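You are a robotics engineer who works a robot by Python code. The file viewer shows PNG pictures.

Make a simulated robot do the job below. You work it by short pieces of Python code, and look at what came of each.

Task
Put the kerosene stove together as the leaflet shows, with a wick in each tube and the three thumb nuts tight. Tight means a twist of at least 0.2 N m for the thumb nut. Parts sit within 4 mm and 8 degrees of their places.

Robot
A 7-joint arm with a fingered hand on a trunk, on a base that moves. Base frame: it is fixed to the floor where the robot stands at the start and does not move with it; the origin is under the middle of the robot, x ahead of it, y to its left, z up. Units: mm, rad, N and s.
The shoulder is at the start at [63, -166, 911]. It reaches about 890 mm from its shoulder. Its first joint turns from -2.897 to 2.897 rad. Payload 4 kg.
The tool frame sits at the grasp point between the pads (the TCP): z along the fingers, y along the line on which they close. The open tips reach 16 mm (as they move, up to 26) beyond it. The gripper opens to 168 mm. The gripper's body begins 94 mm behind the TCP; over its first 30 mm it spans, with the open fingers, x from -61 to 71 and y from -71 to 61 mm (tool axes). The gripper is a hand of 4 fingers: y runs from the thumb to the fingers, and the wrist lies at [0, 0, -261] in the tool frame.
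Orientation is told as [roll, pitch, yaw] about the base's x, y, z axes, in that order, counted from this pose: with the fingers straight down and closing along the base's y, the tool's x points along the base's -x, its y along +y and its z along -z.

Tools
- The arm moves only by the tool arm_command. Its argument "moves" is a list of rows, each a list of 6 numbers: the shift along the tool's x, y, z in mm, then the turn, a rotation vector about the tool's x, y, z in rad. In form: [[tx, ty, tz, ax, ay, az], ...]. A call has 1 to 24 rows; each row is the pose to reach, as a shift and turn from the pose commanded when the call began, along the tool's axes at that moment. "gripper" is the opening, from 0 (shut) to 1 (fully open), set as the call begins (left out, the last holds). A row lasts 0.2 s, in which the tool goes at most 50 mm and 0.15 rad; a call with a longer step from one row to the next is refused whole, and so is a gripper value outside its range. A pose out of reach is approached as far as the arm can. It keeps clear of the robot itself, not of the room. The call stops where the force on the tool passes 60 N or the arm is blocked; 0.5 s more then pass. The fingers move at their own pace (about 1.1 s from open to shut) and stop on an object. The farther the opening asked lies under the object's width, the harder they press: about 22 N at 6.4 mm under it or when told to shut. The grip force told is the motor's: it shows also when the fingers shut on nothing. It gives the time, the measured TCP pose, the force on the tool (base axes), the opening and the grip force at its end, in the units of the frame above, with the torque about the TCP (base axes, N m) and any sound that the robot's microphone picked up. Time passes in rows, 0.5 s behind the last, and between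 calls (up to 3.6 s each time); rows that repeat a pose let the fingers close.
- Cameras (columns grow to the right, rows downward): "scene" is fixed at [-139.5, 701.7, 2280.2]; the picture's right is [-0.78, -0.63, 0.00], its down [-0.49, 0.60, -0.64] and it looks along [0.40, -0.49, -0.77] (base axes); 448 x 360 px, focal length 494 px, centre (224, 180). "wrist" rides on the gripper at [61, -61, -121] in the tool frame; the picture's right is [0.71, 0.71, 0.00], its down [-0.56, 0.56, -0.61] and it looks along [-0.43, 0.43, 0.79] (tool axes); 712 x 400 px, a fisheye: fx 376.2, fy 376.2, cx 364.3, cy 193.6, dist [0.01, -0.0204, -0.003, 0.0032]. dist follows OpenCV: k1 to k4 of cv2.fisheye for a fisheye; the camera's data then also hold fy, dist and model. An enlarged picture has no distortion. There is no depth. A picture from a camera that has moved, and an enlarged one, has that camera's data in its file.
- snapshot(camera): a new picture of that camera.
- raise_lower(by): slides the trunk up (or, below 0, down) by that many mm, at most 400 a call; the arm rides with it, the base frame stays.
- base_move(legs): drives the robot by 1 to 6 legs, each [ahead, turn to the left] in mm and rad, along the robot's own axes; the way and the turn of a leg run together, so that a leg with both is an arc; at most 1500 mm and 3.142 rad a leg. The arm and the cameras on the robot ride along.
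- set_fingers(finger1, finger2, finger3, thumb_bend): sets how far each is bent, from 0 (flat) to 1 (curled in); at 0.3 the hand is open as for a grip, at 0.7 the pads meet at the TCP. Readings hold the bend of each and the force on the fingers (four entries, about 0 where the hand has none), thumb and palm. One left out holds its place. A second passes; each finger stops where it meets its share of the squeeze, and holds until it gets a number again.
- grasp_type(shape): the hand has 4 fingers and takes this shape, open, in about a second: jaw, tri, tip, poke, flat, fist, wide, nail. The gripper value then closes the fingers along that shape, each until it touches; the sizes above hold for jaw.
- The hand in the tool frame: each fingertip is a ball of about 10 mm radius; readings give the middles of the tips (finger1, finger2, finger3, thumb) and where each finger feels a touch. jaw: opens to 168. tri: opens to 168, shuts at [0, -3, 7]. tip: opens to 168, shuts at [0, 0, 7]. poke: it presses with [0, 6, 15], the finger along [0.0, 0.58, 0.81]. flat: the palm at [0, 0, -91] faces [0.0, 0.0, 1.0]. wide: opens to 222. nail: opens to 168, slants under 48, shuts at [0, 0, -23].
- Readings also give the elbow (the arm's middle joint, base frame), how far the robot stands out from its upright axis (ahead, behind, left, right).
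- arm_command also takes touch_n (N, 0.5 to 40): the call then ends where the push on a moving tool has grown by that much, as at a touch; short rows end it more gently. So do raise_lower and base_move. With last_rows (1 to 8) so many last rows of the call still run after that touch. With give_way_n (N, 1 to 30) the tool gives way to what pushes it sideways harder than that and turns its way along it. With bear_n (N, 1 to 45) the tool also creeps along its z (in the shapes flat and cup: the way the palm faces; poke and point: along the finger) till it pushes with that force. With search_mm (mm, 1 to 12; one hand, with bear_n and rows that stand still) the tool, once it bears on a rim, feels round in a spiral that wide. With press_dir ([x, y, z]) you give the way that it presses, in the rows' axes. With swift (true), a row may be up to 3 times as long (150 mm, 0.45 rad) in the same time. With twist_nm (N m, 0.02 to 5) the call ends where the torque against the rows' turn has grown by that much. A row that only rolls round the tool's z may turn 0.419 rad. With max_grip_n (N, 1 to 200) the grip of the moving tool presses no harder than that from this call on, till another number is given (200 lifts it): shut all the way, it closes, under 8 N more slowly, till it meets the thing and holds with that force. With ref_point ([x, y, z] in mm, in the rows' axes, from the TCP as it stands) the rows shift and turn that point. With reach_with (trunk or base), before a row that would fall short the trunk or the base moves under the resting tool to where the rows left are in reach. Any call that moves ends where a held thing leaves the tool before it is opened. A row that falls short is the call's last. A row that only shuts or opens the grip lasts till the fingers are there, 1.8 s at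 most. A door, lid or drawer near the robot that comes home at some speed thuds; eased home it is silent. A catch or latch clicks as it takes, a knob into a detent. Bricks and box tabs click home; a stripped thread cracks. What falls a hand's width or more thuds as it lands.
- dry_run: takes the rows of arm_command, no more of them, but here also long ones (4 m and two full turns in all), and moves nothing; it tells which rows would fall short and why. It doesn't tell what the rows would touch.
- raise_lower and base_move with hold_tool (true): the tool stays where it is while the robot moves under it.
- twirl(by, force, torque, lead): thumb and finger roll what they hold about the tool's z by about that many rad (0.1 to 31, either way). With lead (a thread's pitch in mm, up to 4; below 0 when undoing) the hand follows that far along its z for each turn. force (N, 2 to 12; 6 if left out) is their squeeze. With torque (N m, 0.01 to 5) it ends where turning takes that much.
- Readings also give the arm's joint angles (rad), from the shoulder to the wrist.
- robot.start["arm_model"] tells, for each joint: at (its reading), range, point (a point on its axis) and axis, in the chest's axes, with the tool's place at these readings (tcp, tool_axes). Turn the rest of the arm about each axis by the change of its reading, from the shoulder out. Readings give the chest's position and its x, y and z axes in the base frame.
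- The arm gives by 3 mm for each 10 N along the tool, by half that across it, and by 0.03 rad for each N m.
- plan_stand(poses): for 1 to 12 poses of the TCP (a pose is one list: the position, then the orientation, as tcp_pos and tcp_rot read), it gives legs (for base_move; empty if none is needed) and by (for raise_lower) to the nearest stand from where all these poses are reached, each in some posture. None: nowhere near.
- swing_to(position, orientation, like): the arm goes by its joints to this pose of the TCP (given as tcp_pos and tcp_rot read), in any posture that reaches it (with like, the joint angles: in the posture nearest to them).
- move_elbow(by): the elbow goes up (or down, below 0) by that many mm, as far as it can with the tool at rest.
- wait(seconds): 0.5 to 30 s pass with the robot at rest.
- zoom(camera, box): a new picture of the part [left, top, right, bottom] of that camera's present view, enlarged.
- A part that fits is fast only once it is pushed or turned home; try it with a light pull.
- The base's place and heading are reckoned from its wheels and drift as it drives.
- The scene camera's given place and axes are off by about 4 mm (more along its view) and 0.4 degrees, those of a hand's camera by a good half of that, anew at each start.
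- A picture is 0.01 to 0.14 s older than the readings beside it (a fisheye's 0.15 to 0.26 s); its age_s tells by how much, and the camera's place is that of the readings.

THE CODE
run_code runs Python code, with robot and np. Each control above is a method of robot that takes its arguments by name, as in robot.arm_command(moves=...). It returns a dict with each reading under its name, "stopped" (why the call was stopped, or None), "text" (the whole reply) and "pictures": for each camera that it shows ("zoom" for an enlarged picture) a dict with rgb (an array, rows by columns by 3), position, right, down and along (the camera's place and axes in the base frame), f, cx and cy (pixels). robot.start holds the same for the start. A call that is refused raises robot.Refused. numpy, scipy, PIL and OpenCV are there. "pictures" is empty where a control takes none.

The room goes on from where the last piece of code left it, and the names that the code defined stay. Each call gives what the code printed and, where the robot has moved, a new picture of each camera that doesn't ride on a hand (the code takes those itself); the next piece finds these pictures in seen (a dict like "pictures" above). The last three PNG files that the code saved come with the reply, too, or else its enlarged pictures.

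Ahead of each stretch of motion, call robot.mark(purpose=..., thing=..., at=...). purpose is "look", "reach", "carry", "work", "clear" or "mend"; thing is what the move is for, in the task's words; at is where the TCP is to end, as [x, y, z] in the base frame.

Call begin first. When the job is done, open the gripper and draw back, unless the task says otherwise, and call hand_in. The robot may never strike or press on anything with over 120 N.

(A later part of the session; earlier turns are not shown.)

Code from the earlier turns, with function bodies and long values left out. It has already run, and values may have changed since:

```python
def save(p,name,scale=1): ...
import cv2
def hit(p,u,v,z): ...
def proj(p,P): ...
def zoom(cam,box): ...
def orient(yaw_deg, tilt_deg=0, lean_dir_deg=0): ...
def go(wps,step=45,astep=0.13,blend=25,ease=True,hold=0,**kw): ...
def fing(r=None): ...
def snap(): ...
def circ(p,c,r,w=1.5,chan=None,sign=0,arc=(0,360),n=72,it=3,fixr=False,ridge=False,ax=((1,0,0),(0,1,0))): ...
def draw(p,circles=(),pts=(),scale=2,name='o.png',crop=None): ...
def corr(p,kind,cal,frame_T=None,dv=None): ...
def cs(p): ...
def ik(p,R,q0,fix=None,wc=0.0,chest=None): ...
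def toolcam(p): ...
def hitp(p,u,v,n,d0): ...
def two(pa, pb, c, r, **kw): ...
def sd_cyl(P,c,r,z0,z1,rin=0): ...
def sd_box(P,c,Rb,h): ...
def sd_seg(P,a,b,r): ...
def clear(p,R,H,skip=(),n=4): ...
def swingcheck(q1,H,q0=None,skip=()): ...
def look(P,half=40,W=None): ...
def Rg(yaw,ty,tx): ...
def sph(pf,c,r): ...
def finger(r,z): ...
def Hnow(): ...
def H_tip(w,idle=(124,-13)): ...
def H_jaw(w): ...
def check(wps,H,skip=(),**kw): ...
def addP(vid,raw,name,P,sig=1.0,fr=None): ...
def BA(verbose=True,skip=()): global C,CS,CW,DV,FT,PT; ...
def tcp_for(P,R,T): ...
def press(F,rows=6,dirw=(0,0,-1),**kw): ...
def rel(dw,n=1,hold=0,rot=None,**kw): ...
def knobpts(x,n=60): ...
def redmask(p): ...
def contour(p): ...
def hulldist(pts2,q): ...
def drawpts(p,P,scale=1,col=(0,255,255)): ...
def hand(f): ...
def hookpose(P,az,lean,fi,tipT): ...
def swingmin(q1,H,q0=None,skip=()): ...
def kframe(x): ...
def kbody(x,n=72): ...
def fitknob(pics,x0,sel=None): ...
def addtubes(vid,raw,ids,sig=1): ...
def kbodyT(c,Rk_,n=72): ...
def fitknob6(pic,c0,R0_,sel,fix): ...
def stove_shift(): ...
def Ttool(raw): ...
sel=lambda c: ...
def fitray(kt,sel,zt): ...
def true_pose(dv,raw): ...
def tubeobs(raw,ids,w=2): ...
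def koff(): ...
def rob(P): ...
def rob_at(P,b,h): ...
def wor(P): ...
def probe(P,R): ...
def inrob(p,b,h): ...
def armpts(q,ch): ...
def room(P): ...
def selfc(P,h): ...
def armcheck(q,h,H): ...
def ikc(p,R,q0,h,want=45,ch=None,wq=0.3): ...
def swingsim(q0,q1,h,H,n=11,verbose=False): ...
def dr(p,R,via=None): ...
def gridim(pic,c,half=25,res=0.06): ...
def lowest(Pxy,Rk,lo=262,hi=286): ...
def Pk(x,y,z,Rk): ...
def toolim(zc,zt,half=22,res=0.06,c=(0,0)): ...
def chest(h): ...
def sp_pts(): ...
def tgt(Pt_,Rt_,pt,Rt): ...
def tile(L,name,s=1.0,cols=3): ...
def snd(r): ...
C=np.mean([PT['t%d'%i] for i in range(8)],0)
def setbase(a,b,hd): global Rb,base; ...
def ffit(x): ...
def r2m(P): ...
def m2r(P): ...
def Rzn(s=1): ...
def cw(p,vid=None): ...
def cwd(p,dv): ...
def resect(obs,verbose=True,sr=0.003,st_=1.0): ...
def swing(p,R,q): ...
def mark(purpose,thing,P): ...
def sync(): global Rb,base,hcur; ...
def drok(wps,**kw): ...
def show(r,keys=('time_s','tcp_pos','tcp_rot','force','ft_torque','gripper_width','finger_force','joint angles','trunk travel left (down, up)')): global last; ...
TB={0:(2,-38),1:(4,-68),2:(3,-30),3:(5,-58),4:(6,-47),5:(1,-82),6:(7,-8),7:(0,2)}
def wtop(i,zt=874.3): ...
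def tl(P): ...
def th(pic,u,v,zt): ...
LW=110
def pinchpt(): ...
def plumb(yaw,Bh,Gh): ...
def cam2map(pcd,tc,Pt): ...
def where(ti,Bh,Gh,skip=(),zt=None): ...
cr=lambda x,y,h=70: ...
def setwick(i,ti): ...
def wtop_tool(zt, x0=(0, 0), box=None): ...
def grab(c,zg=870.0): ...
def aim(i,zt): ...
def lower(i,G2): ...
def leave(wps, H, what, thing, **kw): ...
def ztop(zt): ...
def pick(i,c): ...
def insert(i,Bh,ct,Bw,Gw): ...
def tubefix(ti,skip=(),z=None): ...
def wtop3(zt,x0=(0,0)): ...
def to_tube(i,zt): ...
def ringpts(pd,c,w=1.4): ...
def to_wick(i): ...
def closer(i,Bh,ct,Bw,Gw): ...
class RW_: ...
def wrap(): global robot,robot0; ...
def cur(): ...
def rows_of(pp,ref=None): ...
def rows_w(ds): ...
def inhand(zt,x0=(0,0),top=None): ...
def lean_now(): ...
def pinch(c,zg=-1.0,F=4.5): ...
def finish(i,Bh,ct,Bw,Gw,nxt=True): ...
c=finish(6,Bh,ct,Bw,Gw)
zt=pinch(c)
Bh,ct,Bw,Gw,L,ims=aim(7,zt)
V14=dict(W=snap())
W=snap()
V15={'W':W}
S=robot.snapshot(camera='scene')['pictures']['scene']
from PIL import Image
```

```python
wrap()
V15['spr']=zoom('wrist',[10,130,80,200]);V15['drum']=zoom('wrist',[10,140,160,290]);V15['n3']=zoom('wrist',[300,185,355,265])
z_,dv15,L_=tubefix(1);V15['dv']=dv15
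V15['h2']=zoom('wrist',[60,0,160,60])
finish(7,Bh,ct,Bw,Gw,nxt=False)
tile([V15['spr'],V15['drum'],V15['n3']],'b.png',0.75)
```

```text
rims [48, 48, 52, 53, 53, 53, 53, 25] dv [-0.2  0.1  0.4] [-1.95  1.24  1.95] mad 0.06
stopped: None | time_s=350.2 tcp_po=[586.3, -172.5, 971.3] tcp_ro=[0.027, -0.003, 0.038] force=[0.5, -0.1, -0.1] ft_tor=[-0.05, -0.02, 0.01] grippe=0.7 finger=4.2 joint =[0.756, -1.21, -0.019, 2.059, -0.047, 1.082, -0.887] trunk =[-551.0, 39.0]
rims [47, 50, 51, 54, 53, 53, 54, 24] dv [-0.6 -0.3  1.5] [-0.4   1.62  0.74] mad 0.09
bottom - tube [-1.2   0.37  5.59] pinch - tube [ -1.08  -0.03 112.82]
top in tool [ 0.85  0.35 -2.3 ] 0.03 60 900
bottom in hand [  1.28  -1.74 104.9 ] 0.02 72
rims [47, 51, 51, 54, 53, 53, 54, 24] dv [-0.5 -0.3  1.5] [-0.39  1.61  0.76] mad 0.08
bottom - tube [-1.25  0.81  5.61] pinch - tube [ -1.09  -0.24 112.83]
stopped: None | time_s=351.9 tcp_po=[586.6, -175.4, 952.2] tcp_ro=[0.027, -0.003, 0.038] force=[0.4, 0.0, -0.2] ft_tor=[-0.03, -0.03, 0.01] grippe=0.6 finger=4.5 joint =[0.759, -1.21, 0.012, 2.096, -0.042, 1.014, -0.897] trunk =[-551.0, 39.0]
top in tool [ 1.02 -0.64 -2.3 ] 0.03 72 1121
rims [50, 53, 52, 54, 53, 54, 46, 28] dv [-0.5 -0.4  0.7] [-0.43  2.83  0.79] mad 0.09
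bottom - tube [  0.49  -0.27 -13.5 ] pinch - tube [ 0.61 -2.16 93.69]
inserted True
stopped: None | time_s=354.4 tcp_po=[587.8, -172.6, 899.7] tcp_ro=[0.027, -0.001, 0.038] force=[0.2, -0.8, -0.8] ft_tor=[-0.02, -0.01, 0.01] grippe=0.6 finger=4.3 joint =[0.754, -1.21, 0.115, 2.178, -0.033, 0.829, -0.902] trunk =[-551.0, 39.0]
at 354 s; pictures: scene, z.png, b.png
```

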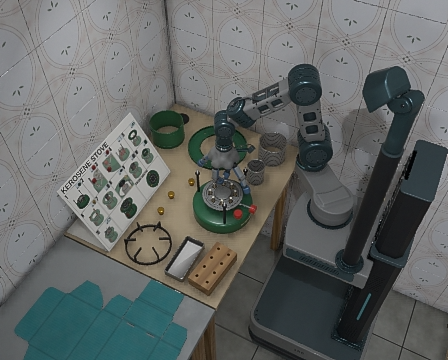

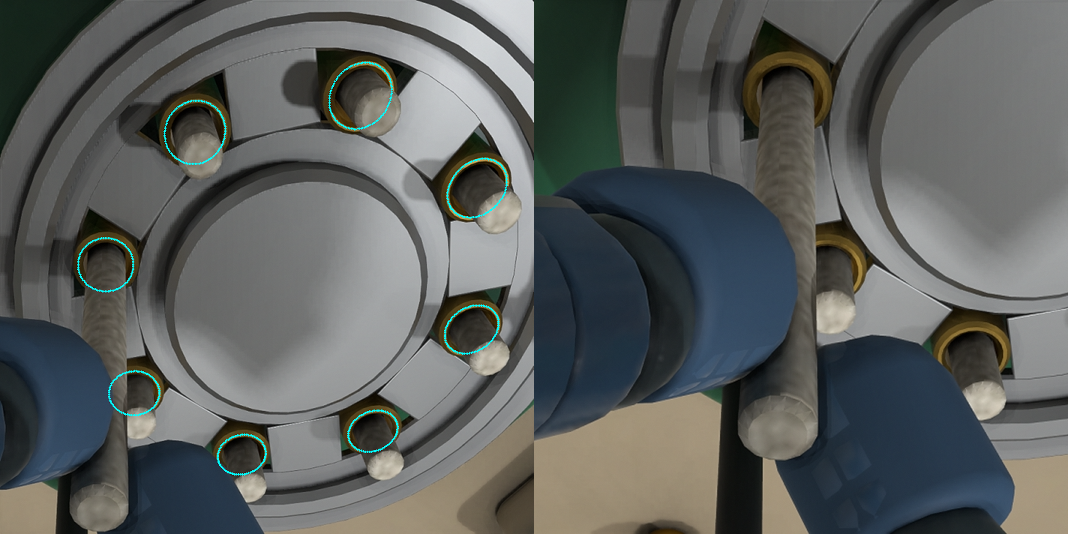

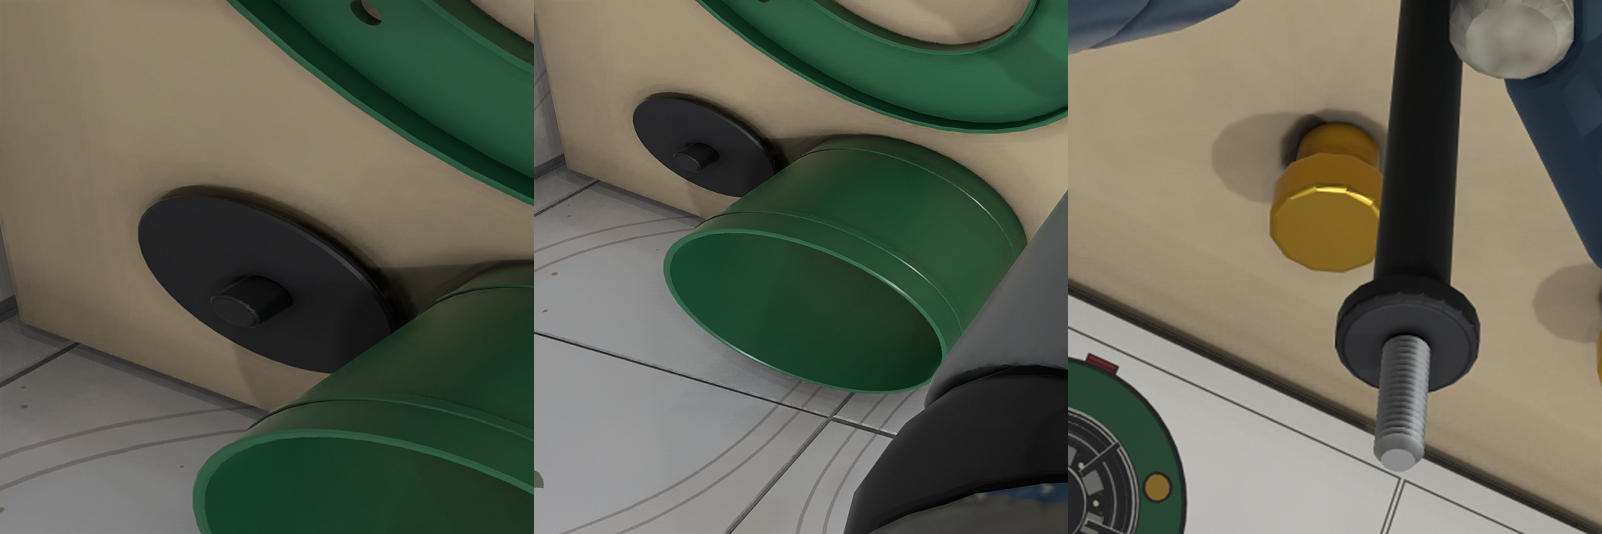

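```python
wrap()
for r_ in (50,55,60,63,66): print(r_,np.round(finger(r_,7),1).tolist())
pw=cwd(V15['plate'],dv15)
pc=np.array([780.7,-367,0])
im=draw(pw,[(pc+[0,0,760.5],73),(pc+[0,0,770.5],73),(pc+[0,0,772.5],125),(pc+[0,0,760.5],125)],[PT[k] for k in('h1','h2','h3')],2,'a.png')
save(V15['h1'],'b.png',1.5);save(V15['h3'],'c.png',1.5)
```

```text
50 [[48.0, -90.0, 12.0], [53.2, -81.5, 12.0], [58.5, -73.0, 12.0], [63.7, -64.4, 12.0], [68.9, -55.9, 12.0], [74.1, -47.4, 12.0], [71.2, -39.4, 10.0], [68.4, -32.0, 10.0], [65.7, -24.6, 10.0], [62.9, -17.3, 10.0], [60.2, -9.9, 10.0], [54.2, 6.1, 12.0], [55.8, 2.5, 12.0], [57.5, -1.2, 12.0]]
55 [[48.0, -90.0, 12.0], [53.6, -81.7, 12.0], [59.2, -73.5, 12.0], [64.9, -65.2, 12.0], [70.5, -56.9, 12.0], [76.1, -48.6, 12.0], [73.6, -40.5, 10.0], [71.2, -33.0, 10.0], [68.9, -25.5, 10.0], [66.6, -18.0, 10.0], [64.2, -10.5, 10.0], [59.2, 5.9, 12.0], [60.6, 2.2, 12.0], [62.0, -1.6, 12.0]]
60 [[48.0, -90.0, 12.0], [53.9, -82.0, 12.0], [59.9, -73.9, 12.0], [65.8, -65.9, 12.0], [71.8, -57.8, 12.0], [77.7, -49.8, 12.0], [75.7, -41.5, 10.0], [73.8, -33.9, 10.0], [71.9, -26.2, 10.0], [70.1, -18.6, 10.0], [68.2, -11.0, 10.0], [64.1, 5.7, 12.0], [65.3, 1.8, 12.0], [66.5, -2.0, 12.0]]
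63 [[48.0, -90.0, 12.0], [54.1, -82.1, 12.0], [60.2, -74.2, 12.0], [66.3, -66.3, 12.0], [72.5, -58.3, 12.0], [78.6, -50.4, 12.0], [76.8, -42.0, 10.0], [75.2, -34.3, 10.0], [73.7, -26.7, 10.0], [72.1, -19.0, 10.0], [70.5, -11.3, 10.0], [67.0, 5.5, 12.0], [68.1, 1.6, 12.0], [69.1, -2.2, 12.0]]
66 [[48.0, -90.0, 12.0], [54.3, -82.2, 12.0], [60.5, -74.4, 12.0], [66.8, -66.6, 12.0], [73.0, -58.8, 12.0], [79.3, -51.0, 12.0], [77.9, -42.5, 10.0], [76.6, -34.8, 10.0], [75.3, -27.1, 10.0], [74.0, -19.3, 10.0], [72.8, -11.6, 10.0], [70.0, 5.3, 12.0], [70.9, 1.4, 12.0], [71.8, -2.5, 12.0]]
at 354 s; pictures: a.png, b.png, c.png
```

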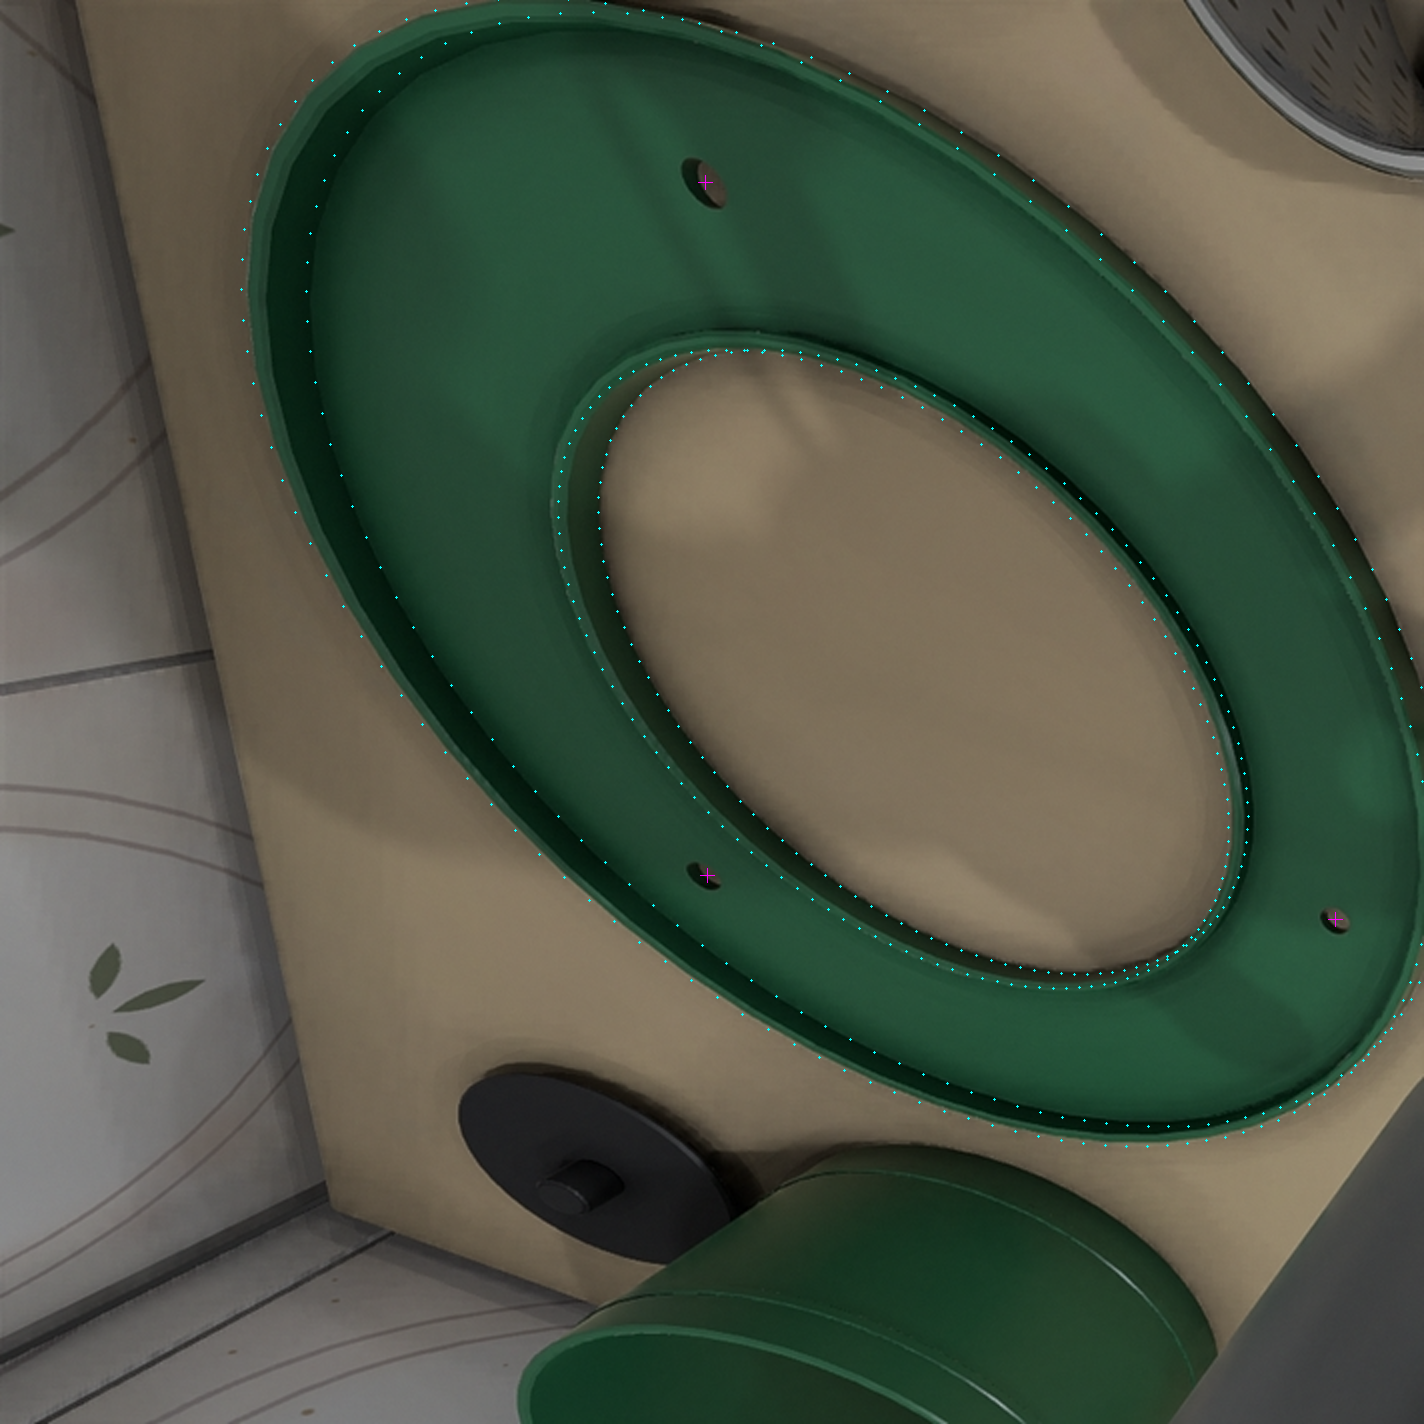

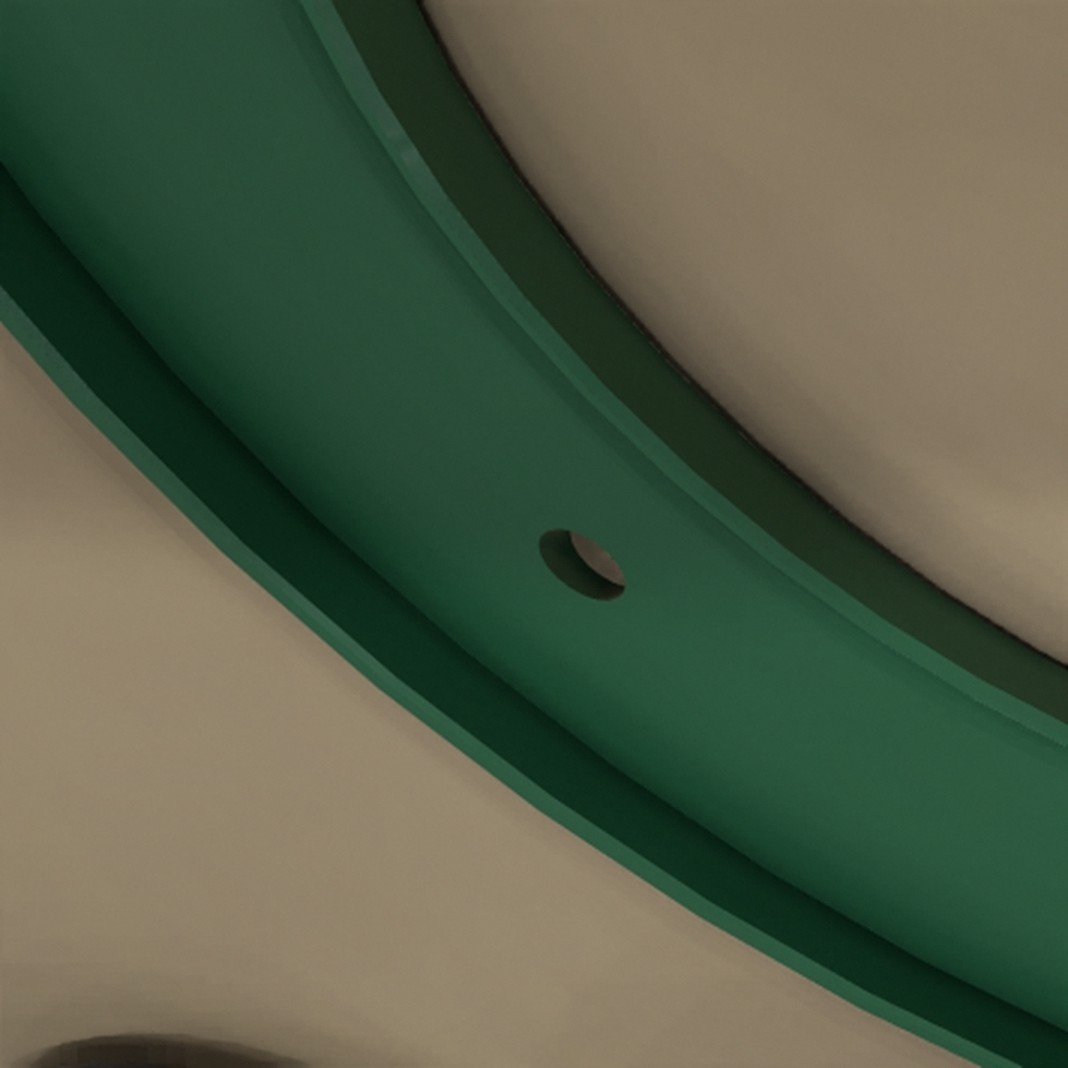

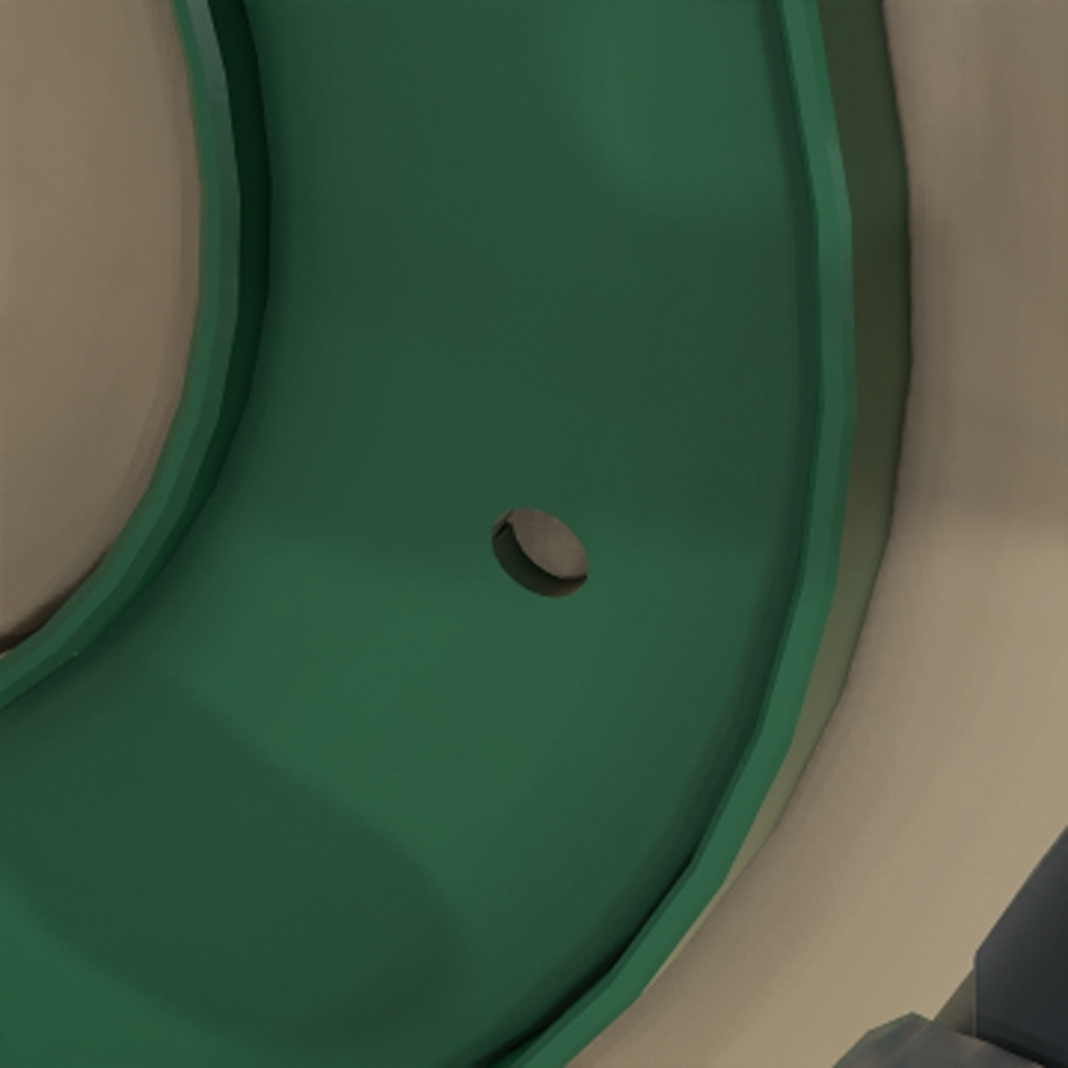

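```python
wrap()
tc=toolcam(V15['W']);cam=np.array(tc['position'])
def vis(P,H):
    d=P-cam;L=np.linalg.norm(d);d=d/L
    t=np.clip((H[:,:3]-cam)@d,0,L);m=np.linalg.norm(H[:,:3]-cam-t[:,None]*d,axis=1)-H[:,3]
    ok=np.linalg.norm(H[:,:3]-cam,axis=1)>H[:,3]+12
    return m[ok].min()
Hin=H_jaw(2*(58-6.5))
for a in range(0,360,10):
    P=np.array([100*np.cos(np.radians(a)),100*np.sin(np.radians(a)),14.5]);u=proj(tc,P)
    print(a,u.round(0),round(vis(P,Hin[:56]),1),round(vis(P,Hin[56:]),1))
```

```text
0 [551.  -0.] 14.4 15.7
10 [571.  37.] 5.6 15.7
20 [581.  75.] -3.1 15.7
30 [583. 111.] -8.8 15.7
40 [578. 145.] -8.6 15.7
50 [568. 176.] -7.5 14.4
60 [553. 204.] -4.9 11.9
70 [533. 228.] -2.9 9.4
80 [511. 249.] -0.1 7.0
90 [487. 266.] 2.2 5.0
100 [460. 280.] -8.4 3.4
110 [433. 290.] 4.8 2.5
120 [404. 296.] 14.2 2.3
130 [375. 300.] 18.4 2.9
140 [346. 300.] 22.6 4.2
150 [317. 296.] 18.2 3.9
160 [288. 289.] 5.9 3.4
170 [260. 279.] -7.6 3.6
180 [234. 266.] 1.3 4.6
190 [210. 249.] 3.2 6.3
200 [187. 228.] 0.5 8.5
210 [168. 204.] -2.2 10.9
220 [153. 177.] -4.7 13.6
230 [142. 146.] -6.1 15.7
240 [137. 112.] -7.8 15.7
250 [138.  76.] -3.2 15.7
260 [147.  39.] 5.5 15.7
270 [166.   2.] 14.8 15.7
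280 [193. -33.] 24.2 15.7
290 [231. -63.] 33.1 15.7
300 [277. -85.] 42.7 15.7
310 [329. -97.] 51.0 15.7
320 [383. -98.] 48.5 15.7
330 [436. -87.] 41.9 15.7
340 [483. -65.] 32.9 15.7
350 [522. -35.] 23.8 15.7
at 354 s; pictures: none, as the robot has not moved
```

```python
wrap()
p,R=cur()
wps=[(np.r_[p[:2],985],R),(np.r_[p[:2]+[12,-12],1005],orient(-4))]
r=leave(wps,H_tip(22),'clear','wick',gripper=22/168,max_grip_n=9)
mark('reach','top plate',[780.2,-367.2,779])
r=robot.grasp_type(shape='jaw');show(r);fing()
W=snap();z=look([*C[:2],865],75,W);V16={'W':W,'z':z}
tile([z,cv2.resize(W['rgb'],None,fx=1.3,fy=1.3)],'a.png',1,2)
```

```text
[('in7', (13.6, [590.0, -174.0, 906.0])), ('postB', (50.7, [590.0, -174.0, 951.0]))]
stopped: None | time_s=356.8 tcp_po=[599.2, -185.5, 1005.3] tcp_ro=[0.004, 0.003, -0.067] force=[-0.6, 0.6, 0.1] ft_tor=[-0.01, 0.02, 0.01] grippe=21.8 finger=0.1 joint =[0.717, -1.129, -0.047, 1.969, -0.012, 1.22, -0.853] trunk =[-551.0, 39.0]
stopped: None | time_s=357.7 tcp_po=[598.9, -185.3, 1005.1] tcp_ro=[0.002, 0.003, -0.067] force=[-0.7, 0.6, -0.6] ft_tor=[0.0, 0.0, -0.02] grippe=166.4 finger=0.1 joint =[0.717, -1.131, -0.047, 1.969, -0.009, 1.22, -0.855] trunk =[-551.0, 39.0]
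{'gripper_width': 166.4, 'finger_force': 0.1, 'shape': 'jaw', 'bend': [0.29, 0.31, 0.29, 0.31], 'finger forces': [0.0, 0.0, 0.0, 0.0, 0.0, 0.0], 'fingertips': [[94.5, 0.0, 6.0], [-0.3, 91.4, 7.4], [-94.2, -0.8, 6.0], [-0.6, -92.0, 7.0]]}
at 358 s; pictures: scene, a.png
```

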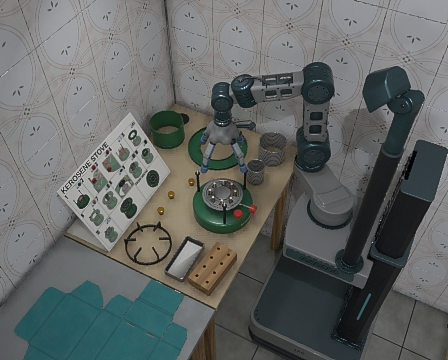

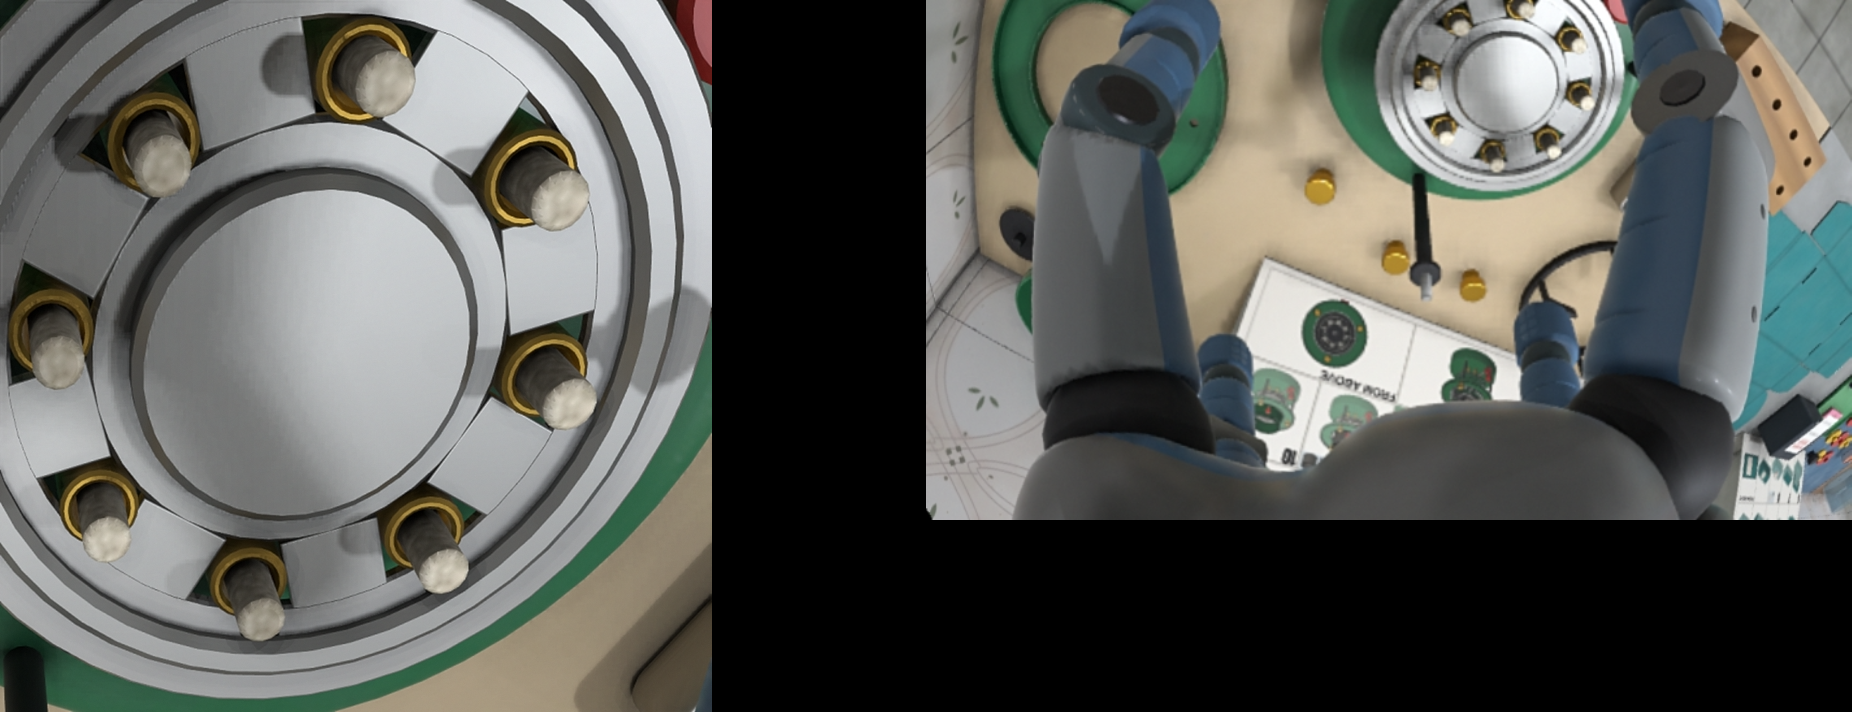

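```python
wrap()
z_,dv16,L_=tubefix(1);V16['dv']=dv16
for k in('n1','n2','n3','pA'): V16[k]=look(PT[k],20,V16['W'])
ims=[]
for k in('n1','n2','n3'):
    pc_=cwd(V16[k],dv16)
    for zz in (784.5,):
        c,r,m,n=circ(pc_,[*PT[k][:2],zz],11.5,w=3,it=4);print(k,c.round(2),round(r,2),round(m,2),n)
    ims.append(draw(pc_,[(c,r)],[],1,None))
pA=np.r_[C[:2]+100*np.array([np.cos(np.radians(13.7)),np.sin(np.radians(13.7))]),0]
ims.append(draw(cwd(V16['pA'],dv16),[(pA+[0,0,940.5],2),(pA+[0,0,923],9),(pA+[0,0,923],3)],[],1,None))
tile(ims,'a.png',1,2);print(C,[np.degrees(np.arctan2(*(PT['t%d'%i][:2]-C[:2])[::-1])).round(2) for i in range(8)])
```

```text
rims [53, 51, 53, 53, 54, 54, 53, 53] dv [-0.1 -0.3  0.5] [-1.14  2.41  1.06] mad 0.06
n1 [727.36  25.55 784.5 ] 12.08 0.16 68
n2 [749.43 -53.79 784.5 ] 12.01 0.21 69
n3 [ 732.41 -151.1   784.5 ] 12.07 0.18 63
[ 559.8  -135.53  862.35] [np.float64(-53.77), np.float64(-98.77), np.float64(-143.77), np.float64(171.23), np.float64(126.23), np.float64(81.23), np.float64(36.23), np.float64(-8.77)]
at 358 s; pictures: a.png
```

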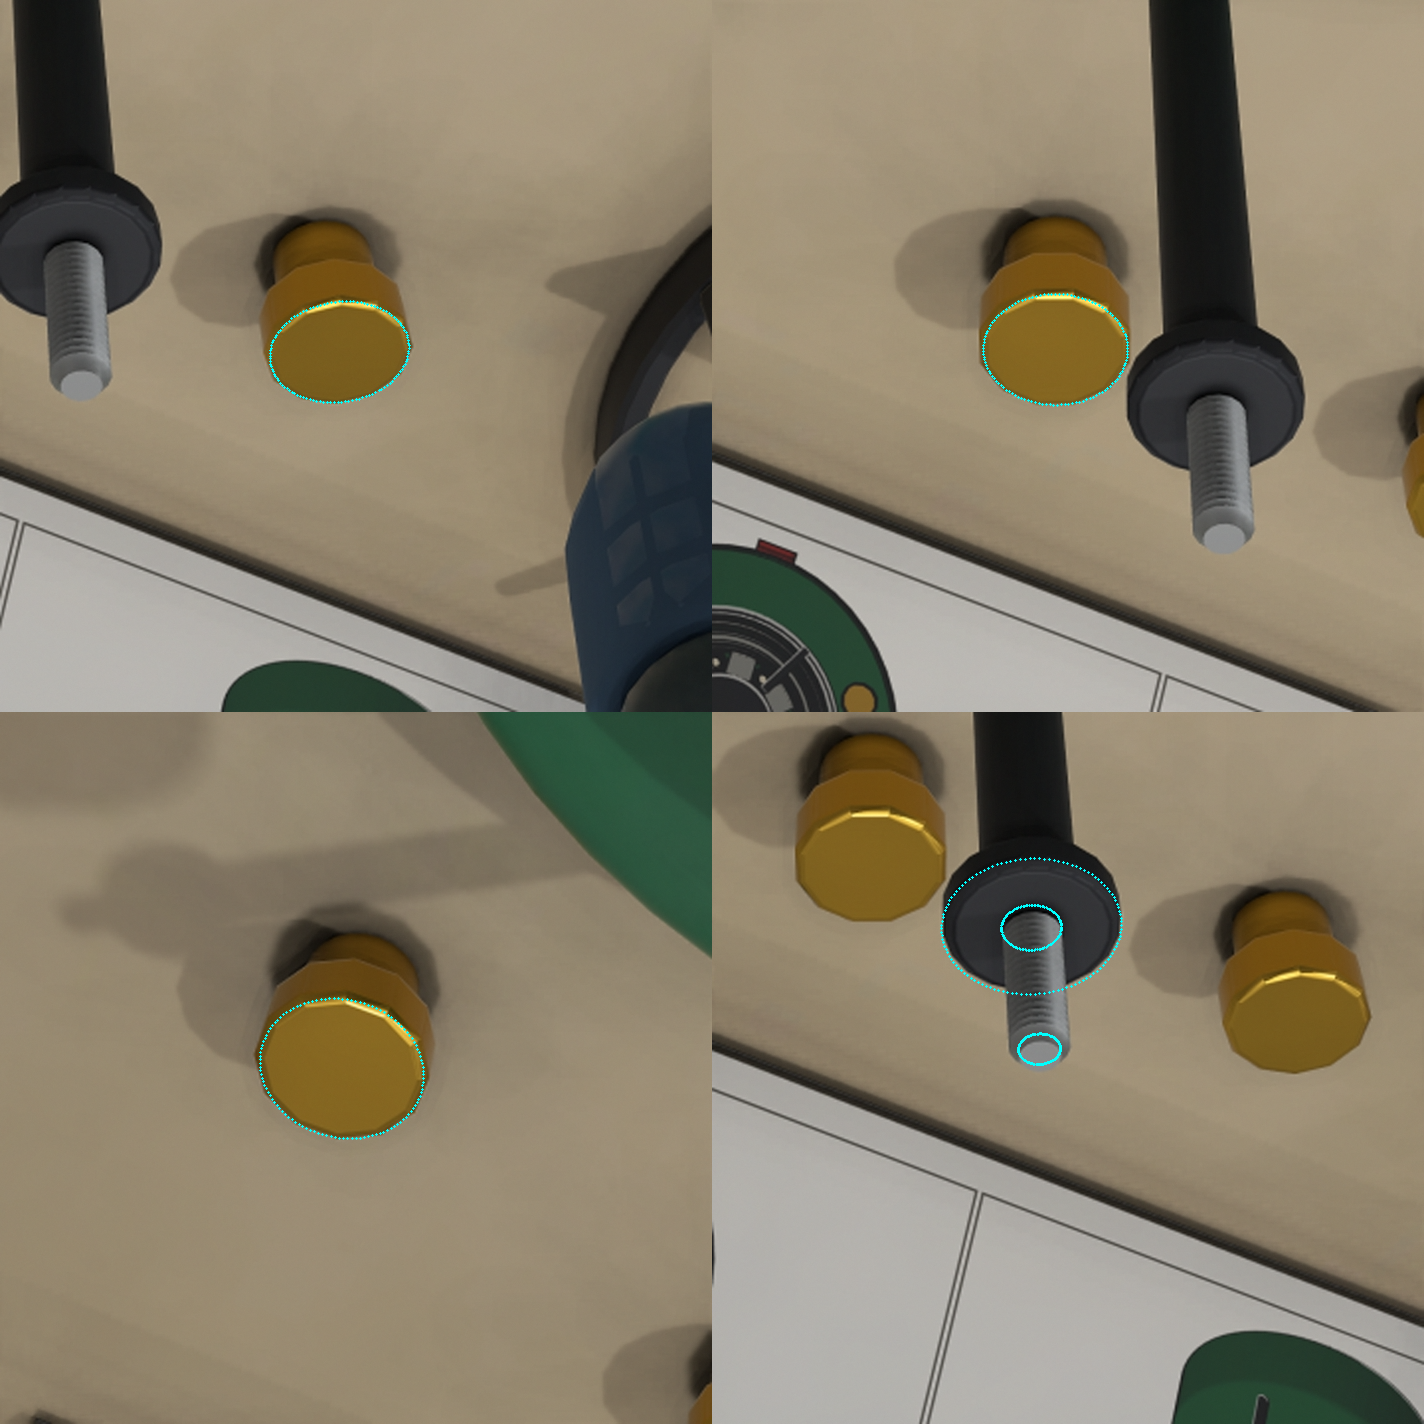

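```python
wrap()
for k,a in(('pA',13.73),('pB',-106.27),('pC',133.73)): PT[k]=np.r_[C[:2]+100*np.array([np.cos(np.radians(a)),np.sin(np.radians(a))]),940.8]
PT['n1']=np.array([727.4,25.5,784.5]);PT['n2']=np.array([749.4,-53.8,784.5]);PT['n3']=np.array([732.4,-151.1,784.5])
PC=np.array([780.5,-367.3,0]);Rp=orient(-55)
wps=[(np.array([700,-285,985.]),orient(-28)),(PC+[0,0,880],Rp),(PC+[0,0,803],Rp)]
drok(wps,blend=35);check(wps,H_jaw(168),blend=35,skip=('plate',));check(wps,H_jaw(87),blend=35)
drok(wps+[(PC+[0,0,777],Rp),(PC+[0,0,985],Rp),(np.r_[C[:2],985],orient(-24)),(np.r_[C[:2],935],orient(-24))])
mark('reach','top plate',PC+[0,0,779])
r=go(wps,blend=35,hold=1,gripper=80/168);fing()
W=snap();save(W,'a.png',2)
```

```text
[('table', (26.8, [781.0, -367.0, 803.0])), ('postA', (43.1, [631.0, -216.0, 999.0])), ('postB', (48.6, [656.0, -241.0, 994.0])), ('drum', (48.7, [781.0, -367.0, 844.0])), ('outer', (81.9, [760.0, -347.0, 906.0]))]
[('plate', (14.9, [781.0, -367.0, 803.0])), ('postB', (58.4, [622.0, -208.0, 1001.0])), ('wallR', (96.1, [771.0, -358.0, 889.0])), ('outer', (116.2, [754.0, -340.0, 914.0])), ('bowl', (131.8, [724.0, -309.0, 954.0]))]
stopped: None | time_s=360.2 tcp_po=[778.8, -364.8, 802.6] tcp_ro=[0.003, -0.001, -0.956] force=[-0.2, -0.2, -0.5] ft_tor=[-0.01, 0.0, 0.01] grippe=79.0 finger=0.0 joint =[0.829, -0.644, 0.731, 1.613, -0.003, 0.796, -0.569] trunk =[-551.0, 39.0]
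{'gripper_width': 79.0, 'finger_force': 0.0, 'shape': 'jaw', 'bend': [0.51, 0.51, 0.51, 0.51], 'finger forces': [0.0, 0.1, 0.0, 0.0, 0.0, 0.1], 'fingertips': [[49.9, 0.4, 7.5], [0.0, 48.8, 6.5], [-50.5, 0.2, 7.1], [-0.4, -48.6, 6.5]]}
at 360 s; pictures: scene, a.png
```

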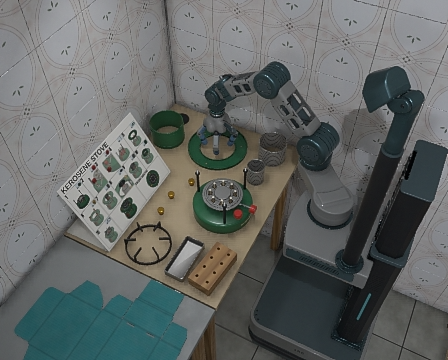

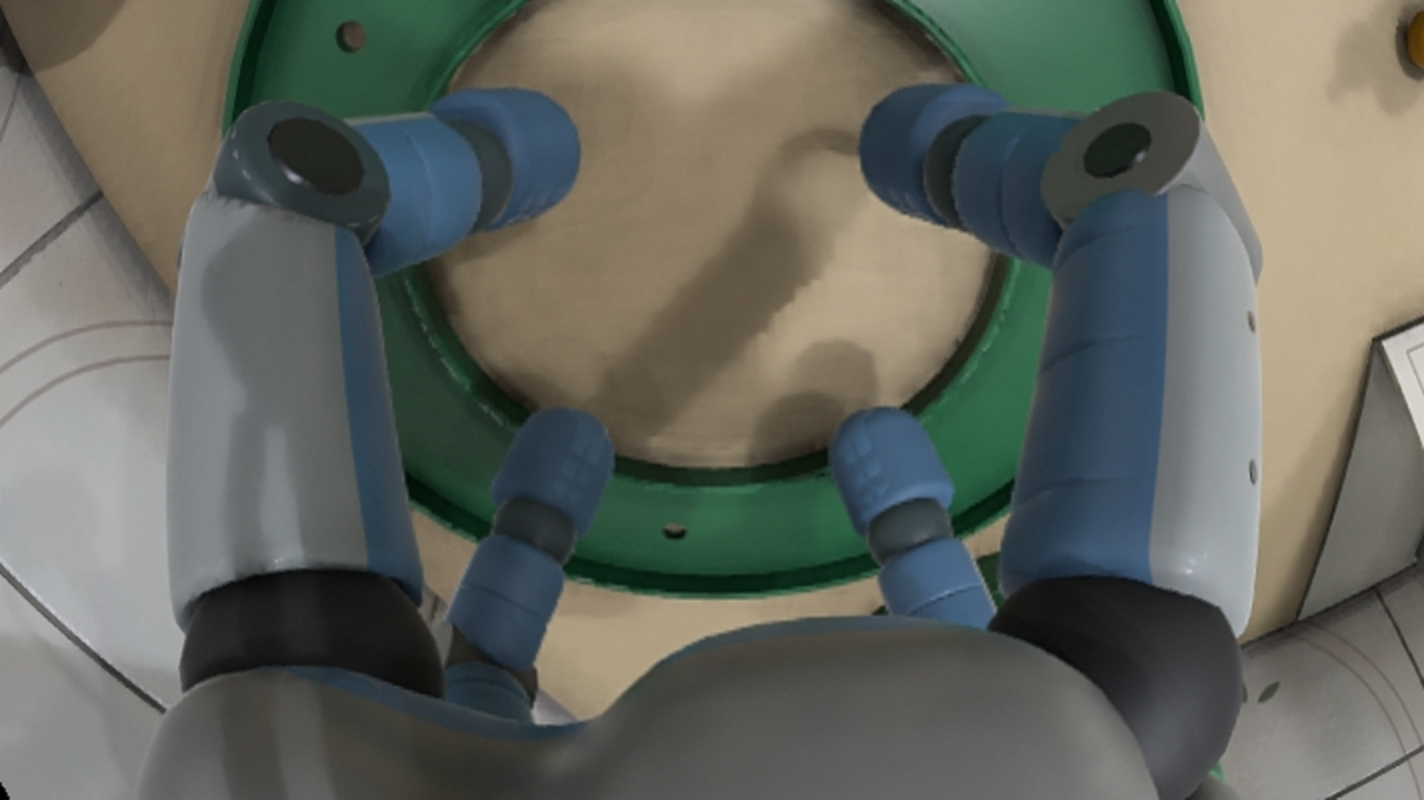

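```python
wrap()
def tz(P,half=20,W=None):
    W=W or snap();u=proj(toolcam(W),P)
    l=min(max(u[0]-half,0),712-2*half);t=min(max(u[1]-half,0),400-2*half)
    return toolcam(zoom('wrist',[l,t,l+2*half,t+2*half]))
tW=toolcam(W)
hA=hit(tW,675/2,531/2,40);hB=hit(tW,352/2,37/2,40);print(hA,hB,np.linalg.norm(hA-hB))
zA=tz(hA,16,W);zB=tz(hB,16,W);zM=toolcam(zoom('wrist',[190,0,530,310]))
V17=dict(W=W,zA=zA,zB=zB,zM=zM,pose=cur())
ims=[]
for z_,h_ in((zA,hA),(zB,hB)):
    c,r,m,n=circ(z_,h_,4,w=1.2,it=3);print(c,r,m,n);ims.append(draw(z_,[(c,r)],[],1,None))
tile(ims,'a.png',1,2)
draw(zM,[((0,0,43),72.5),((0,0,34),72.5),((0,0,31),124)],[],2,'b.png');
```

```text
[-79.58  58.68  40.  ] [-15.12 -99.27  40.  ] 170.58732690632766
[-80.24  59.45  40.  ] 3.921566104725892 0.02022763924642268 72
[-15.37 -99.53  40.  ] 3.930484226341463 0.01286749964053957 72
at 360 s; pictures: a.png, b.png
```

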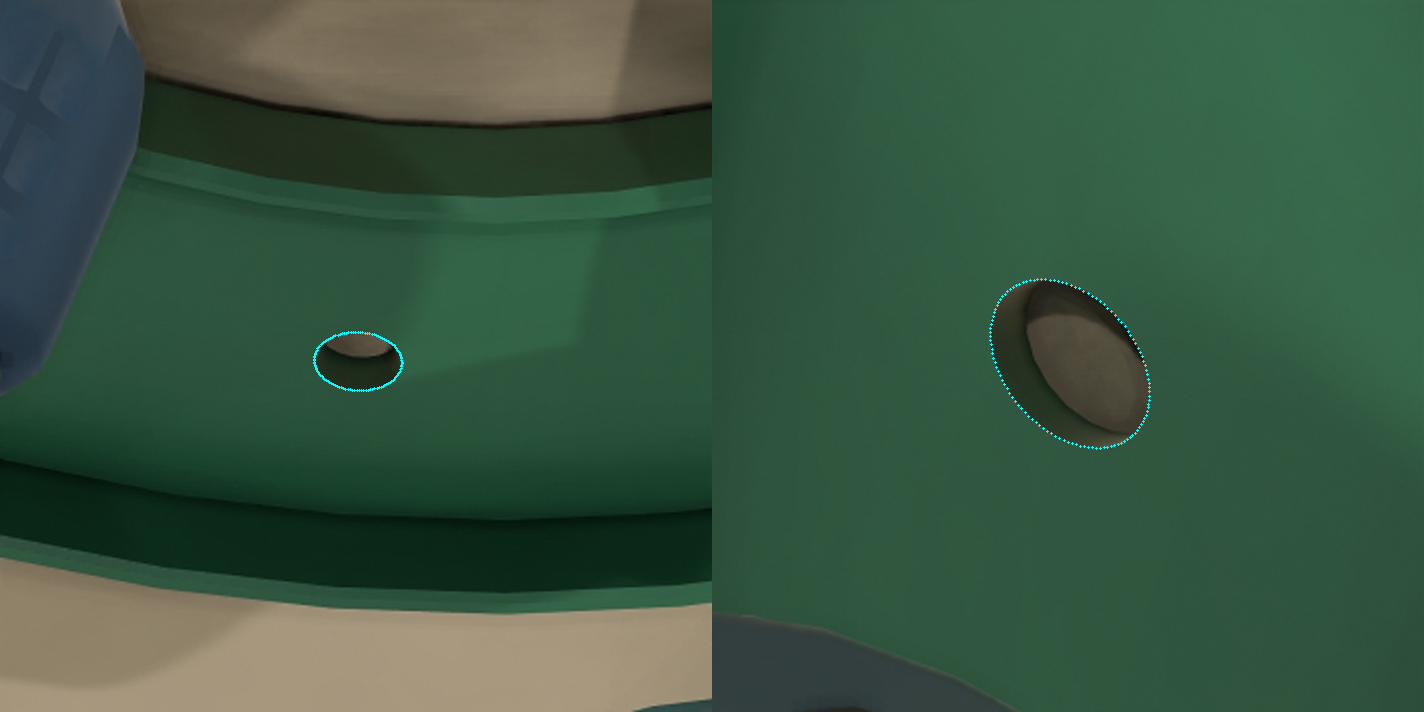

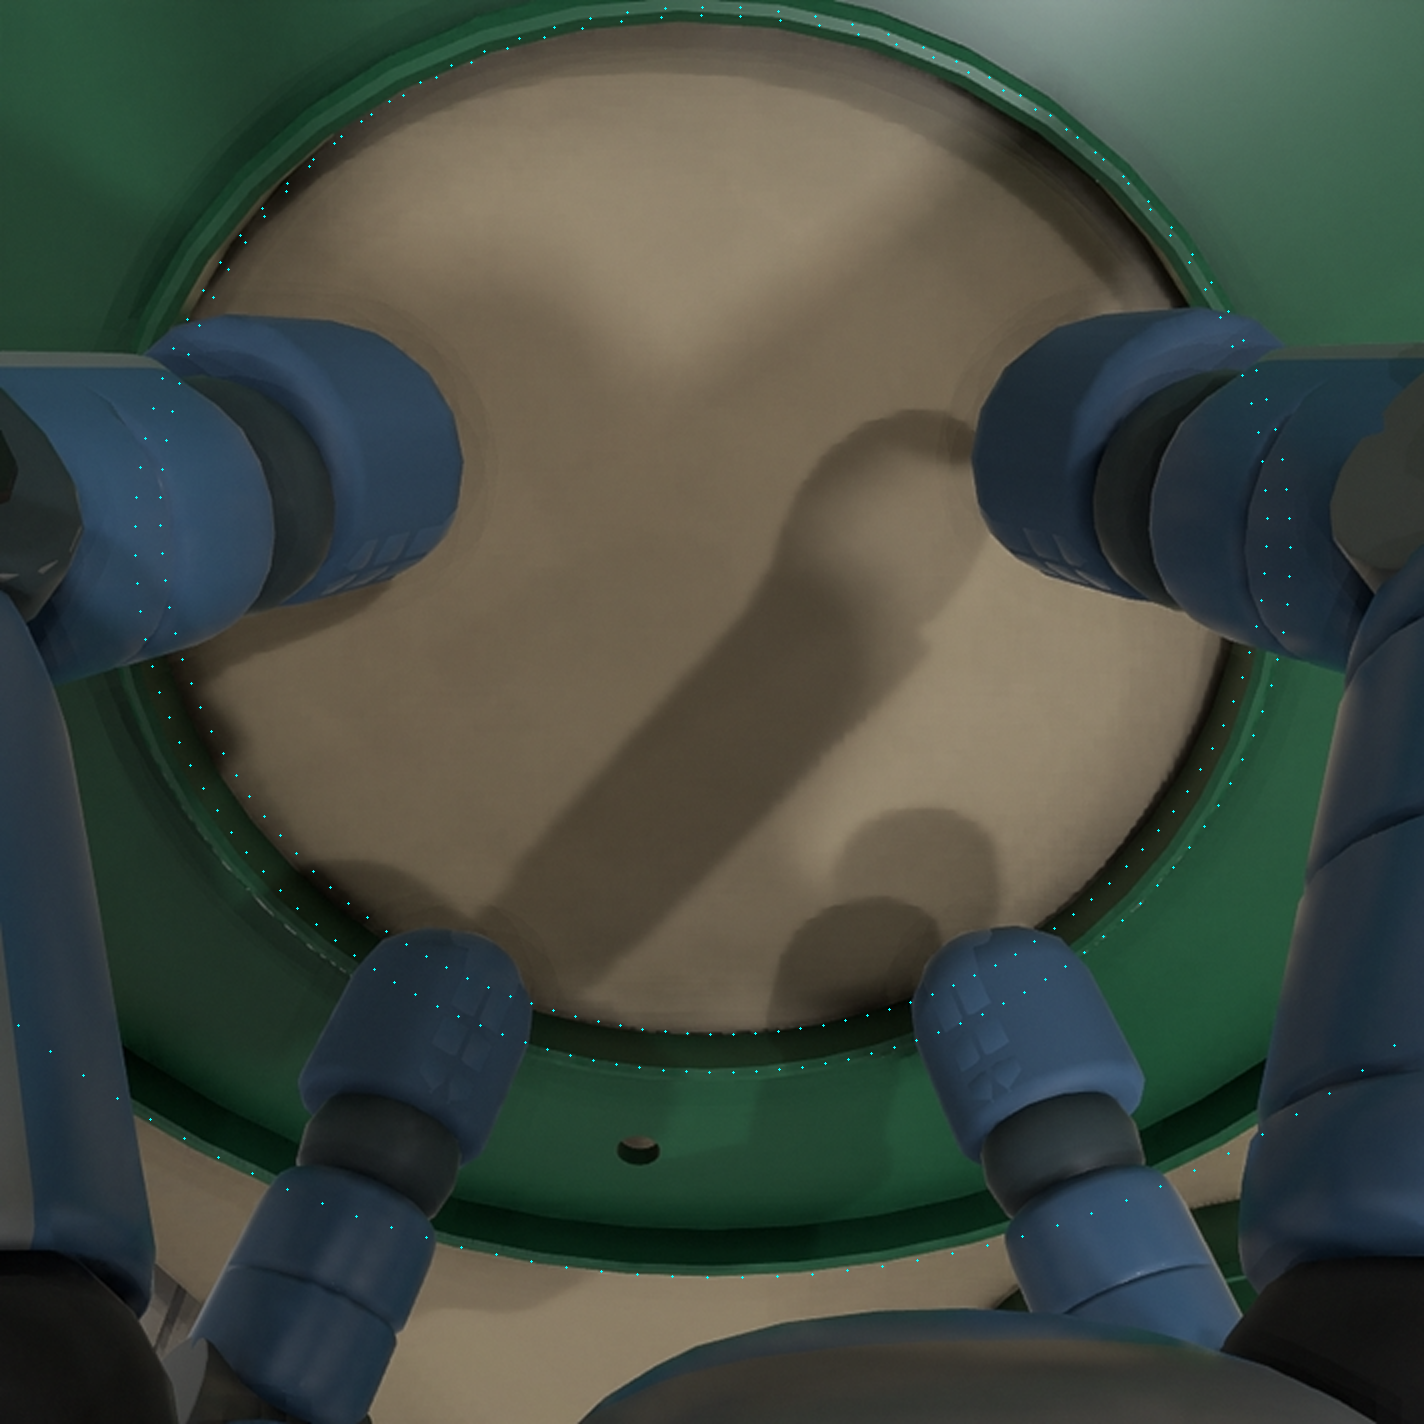

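```python
wrap()
r=robot.arm_command(moves=rows_w([[0,0,-d] for d in (5,10,15,19,22,24.5,26,27.5,29)]),touch_n=3);show(r);fing()
print(r['text'].split('\n')[-1])
```

```text
stopped: stopped in row 9: the force on the tool changed by as much a | time_s=362.6 tcp_po=[777.9, -364.5, 778.2] tcp_ro=[0.003, -0.001, -0.956] force=[0.1, 0.2, 1.4] ft_tor=[-0.03, 0.04, -0.02] grippe=78.9 finger=0.1 joint =[0.822, -0.637, 0.791, 1.611, -0.002, 0.737, -0.572] trunk =[-551.0, 39.0]
{'gripper_width': 78.9, 'finger_force': 0.1, 'shape': 'jaw', 'bend': [0.51, 0.51, 0.51, 0.51], 'finger forces': [0.0, 0.0, 0.0, 0.0, 0.7, 0.0], 'fingertips': [[49.9, 0.4, 7.5], [0.0, 48.8, 6.5], [-50.5, 0.2, 7.1], [-0.4, -48.6, 6.5]], 'touch': [None, None, None, [0.6, -52.7, 18.0]]}
stopped in row 9: the force on the tool changed by as much as was asked; the commanded pose now lies on the row's line, as far along as the tool got
at 363 s; pictures: scene
```

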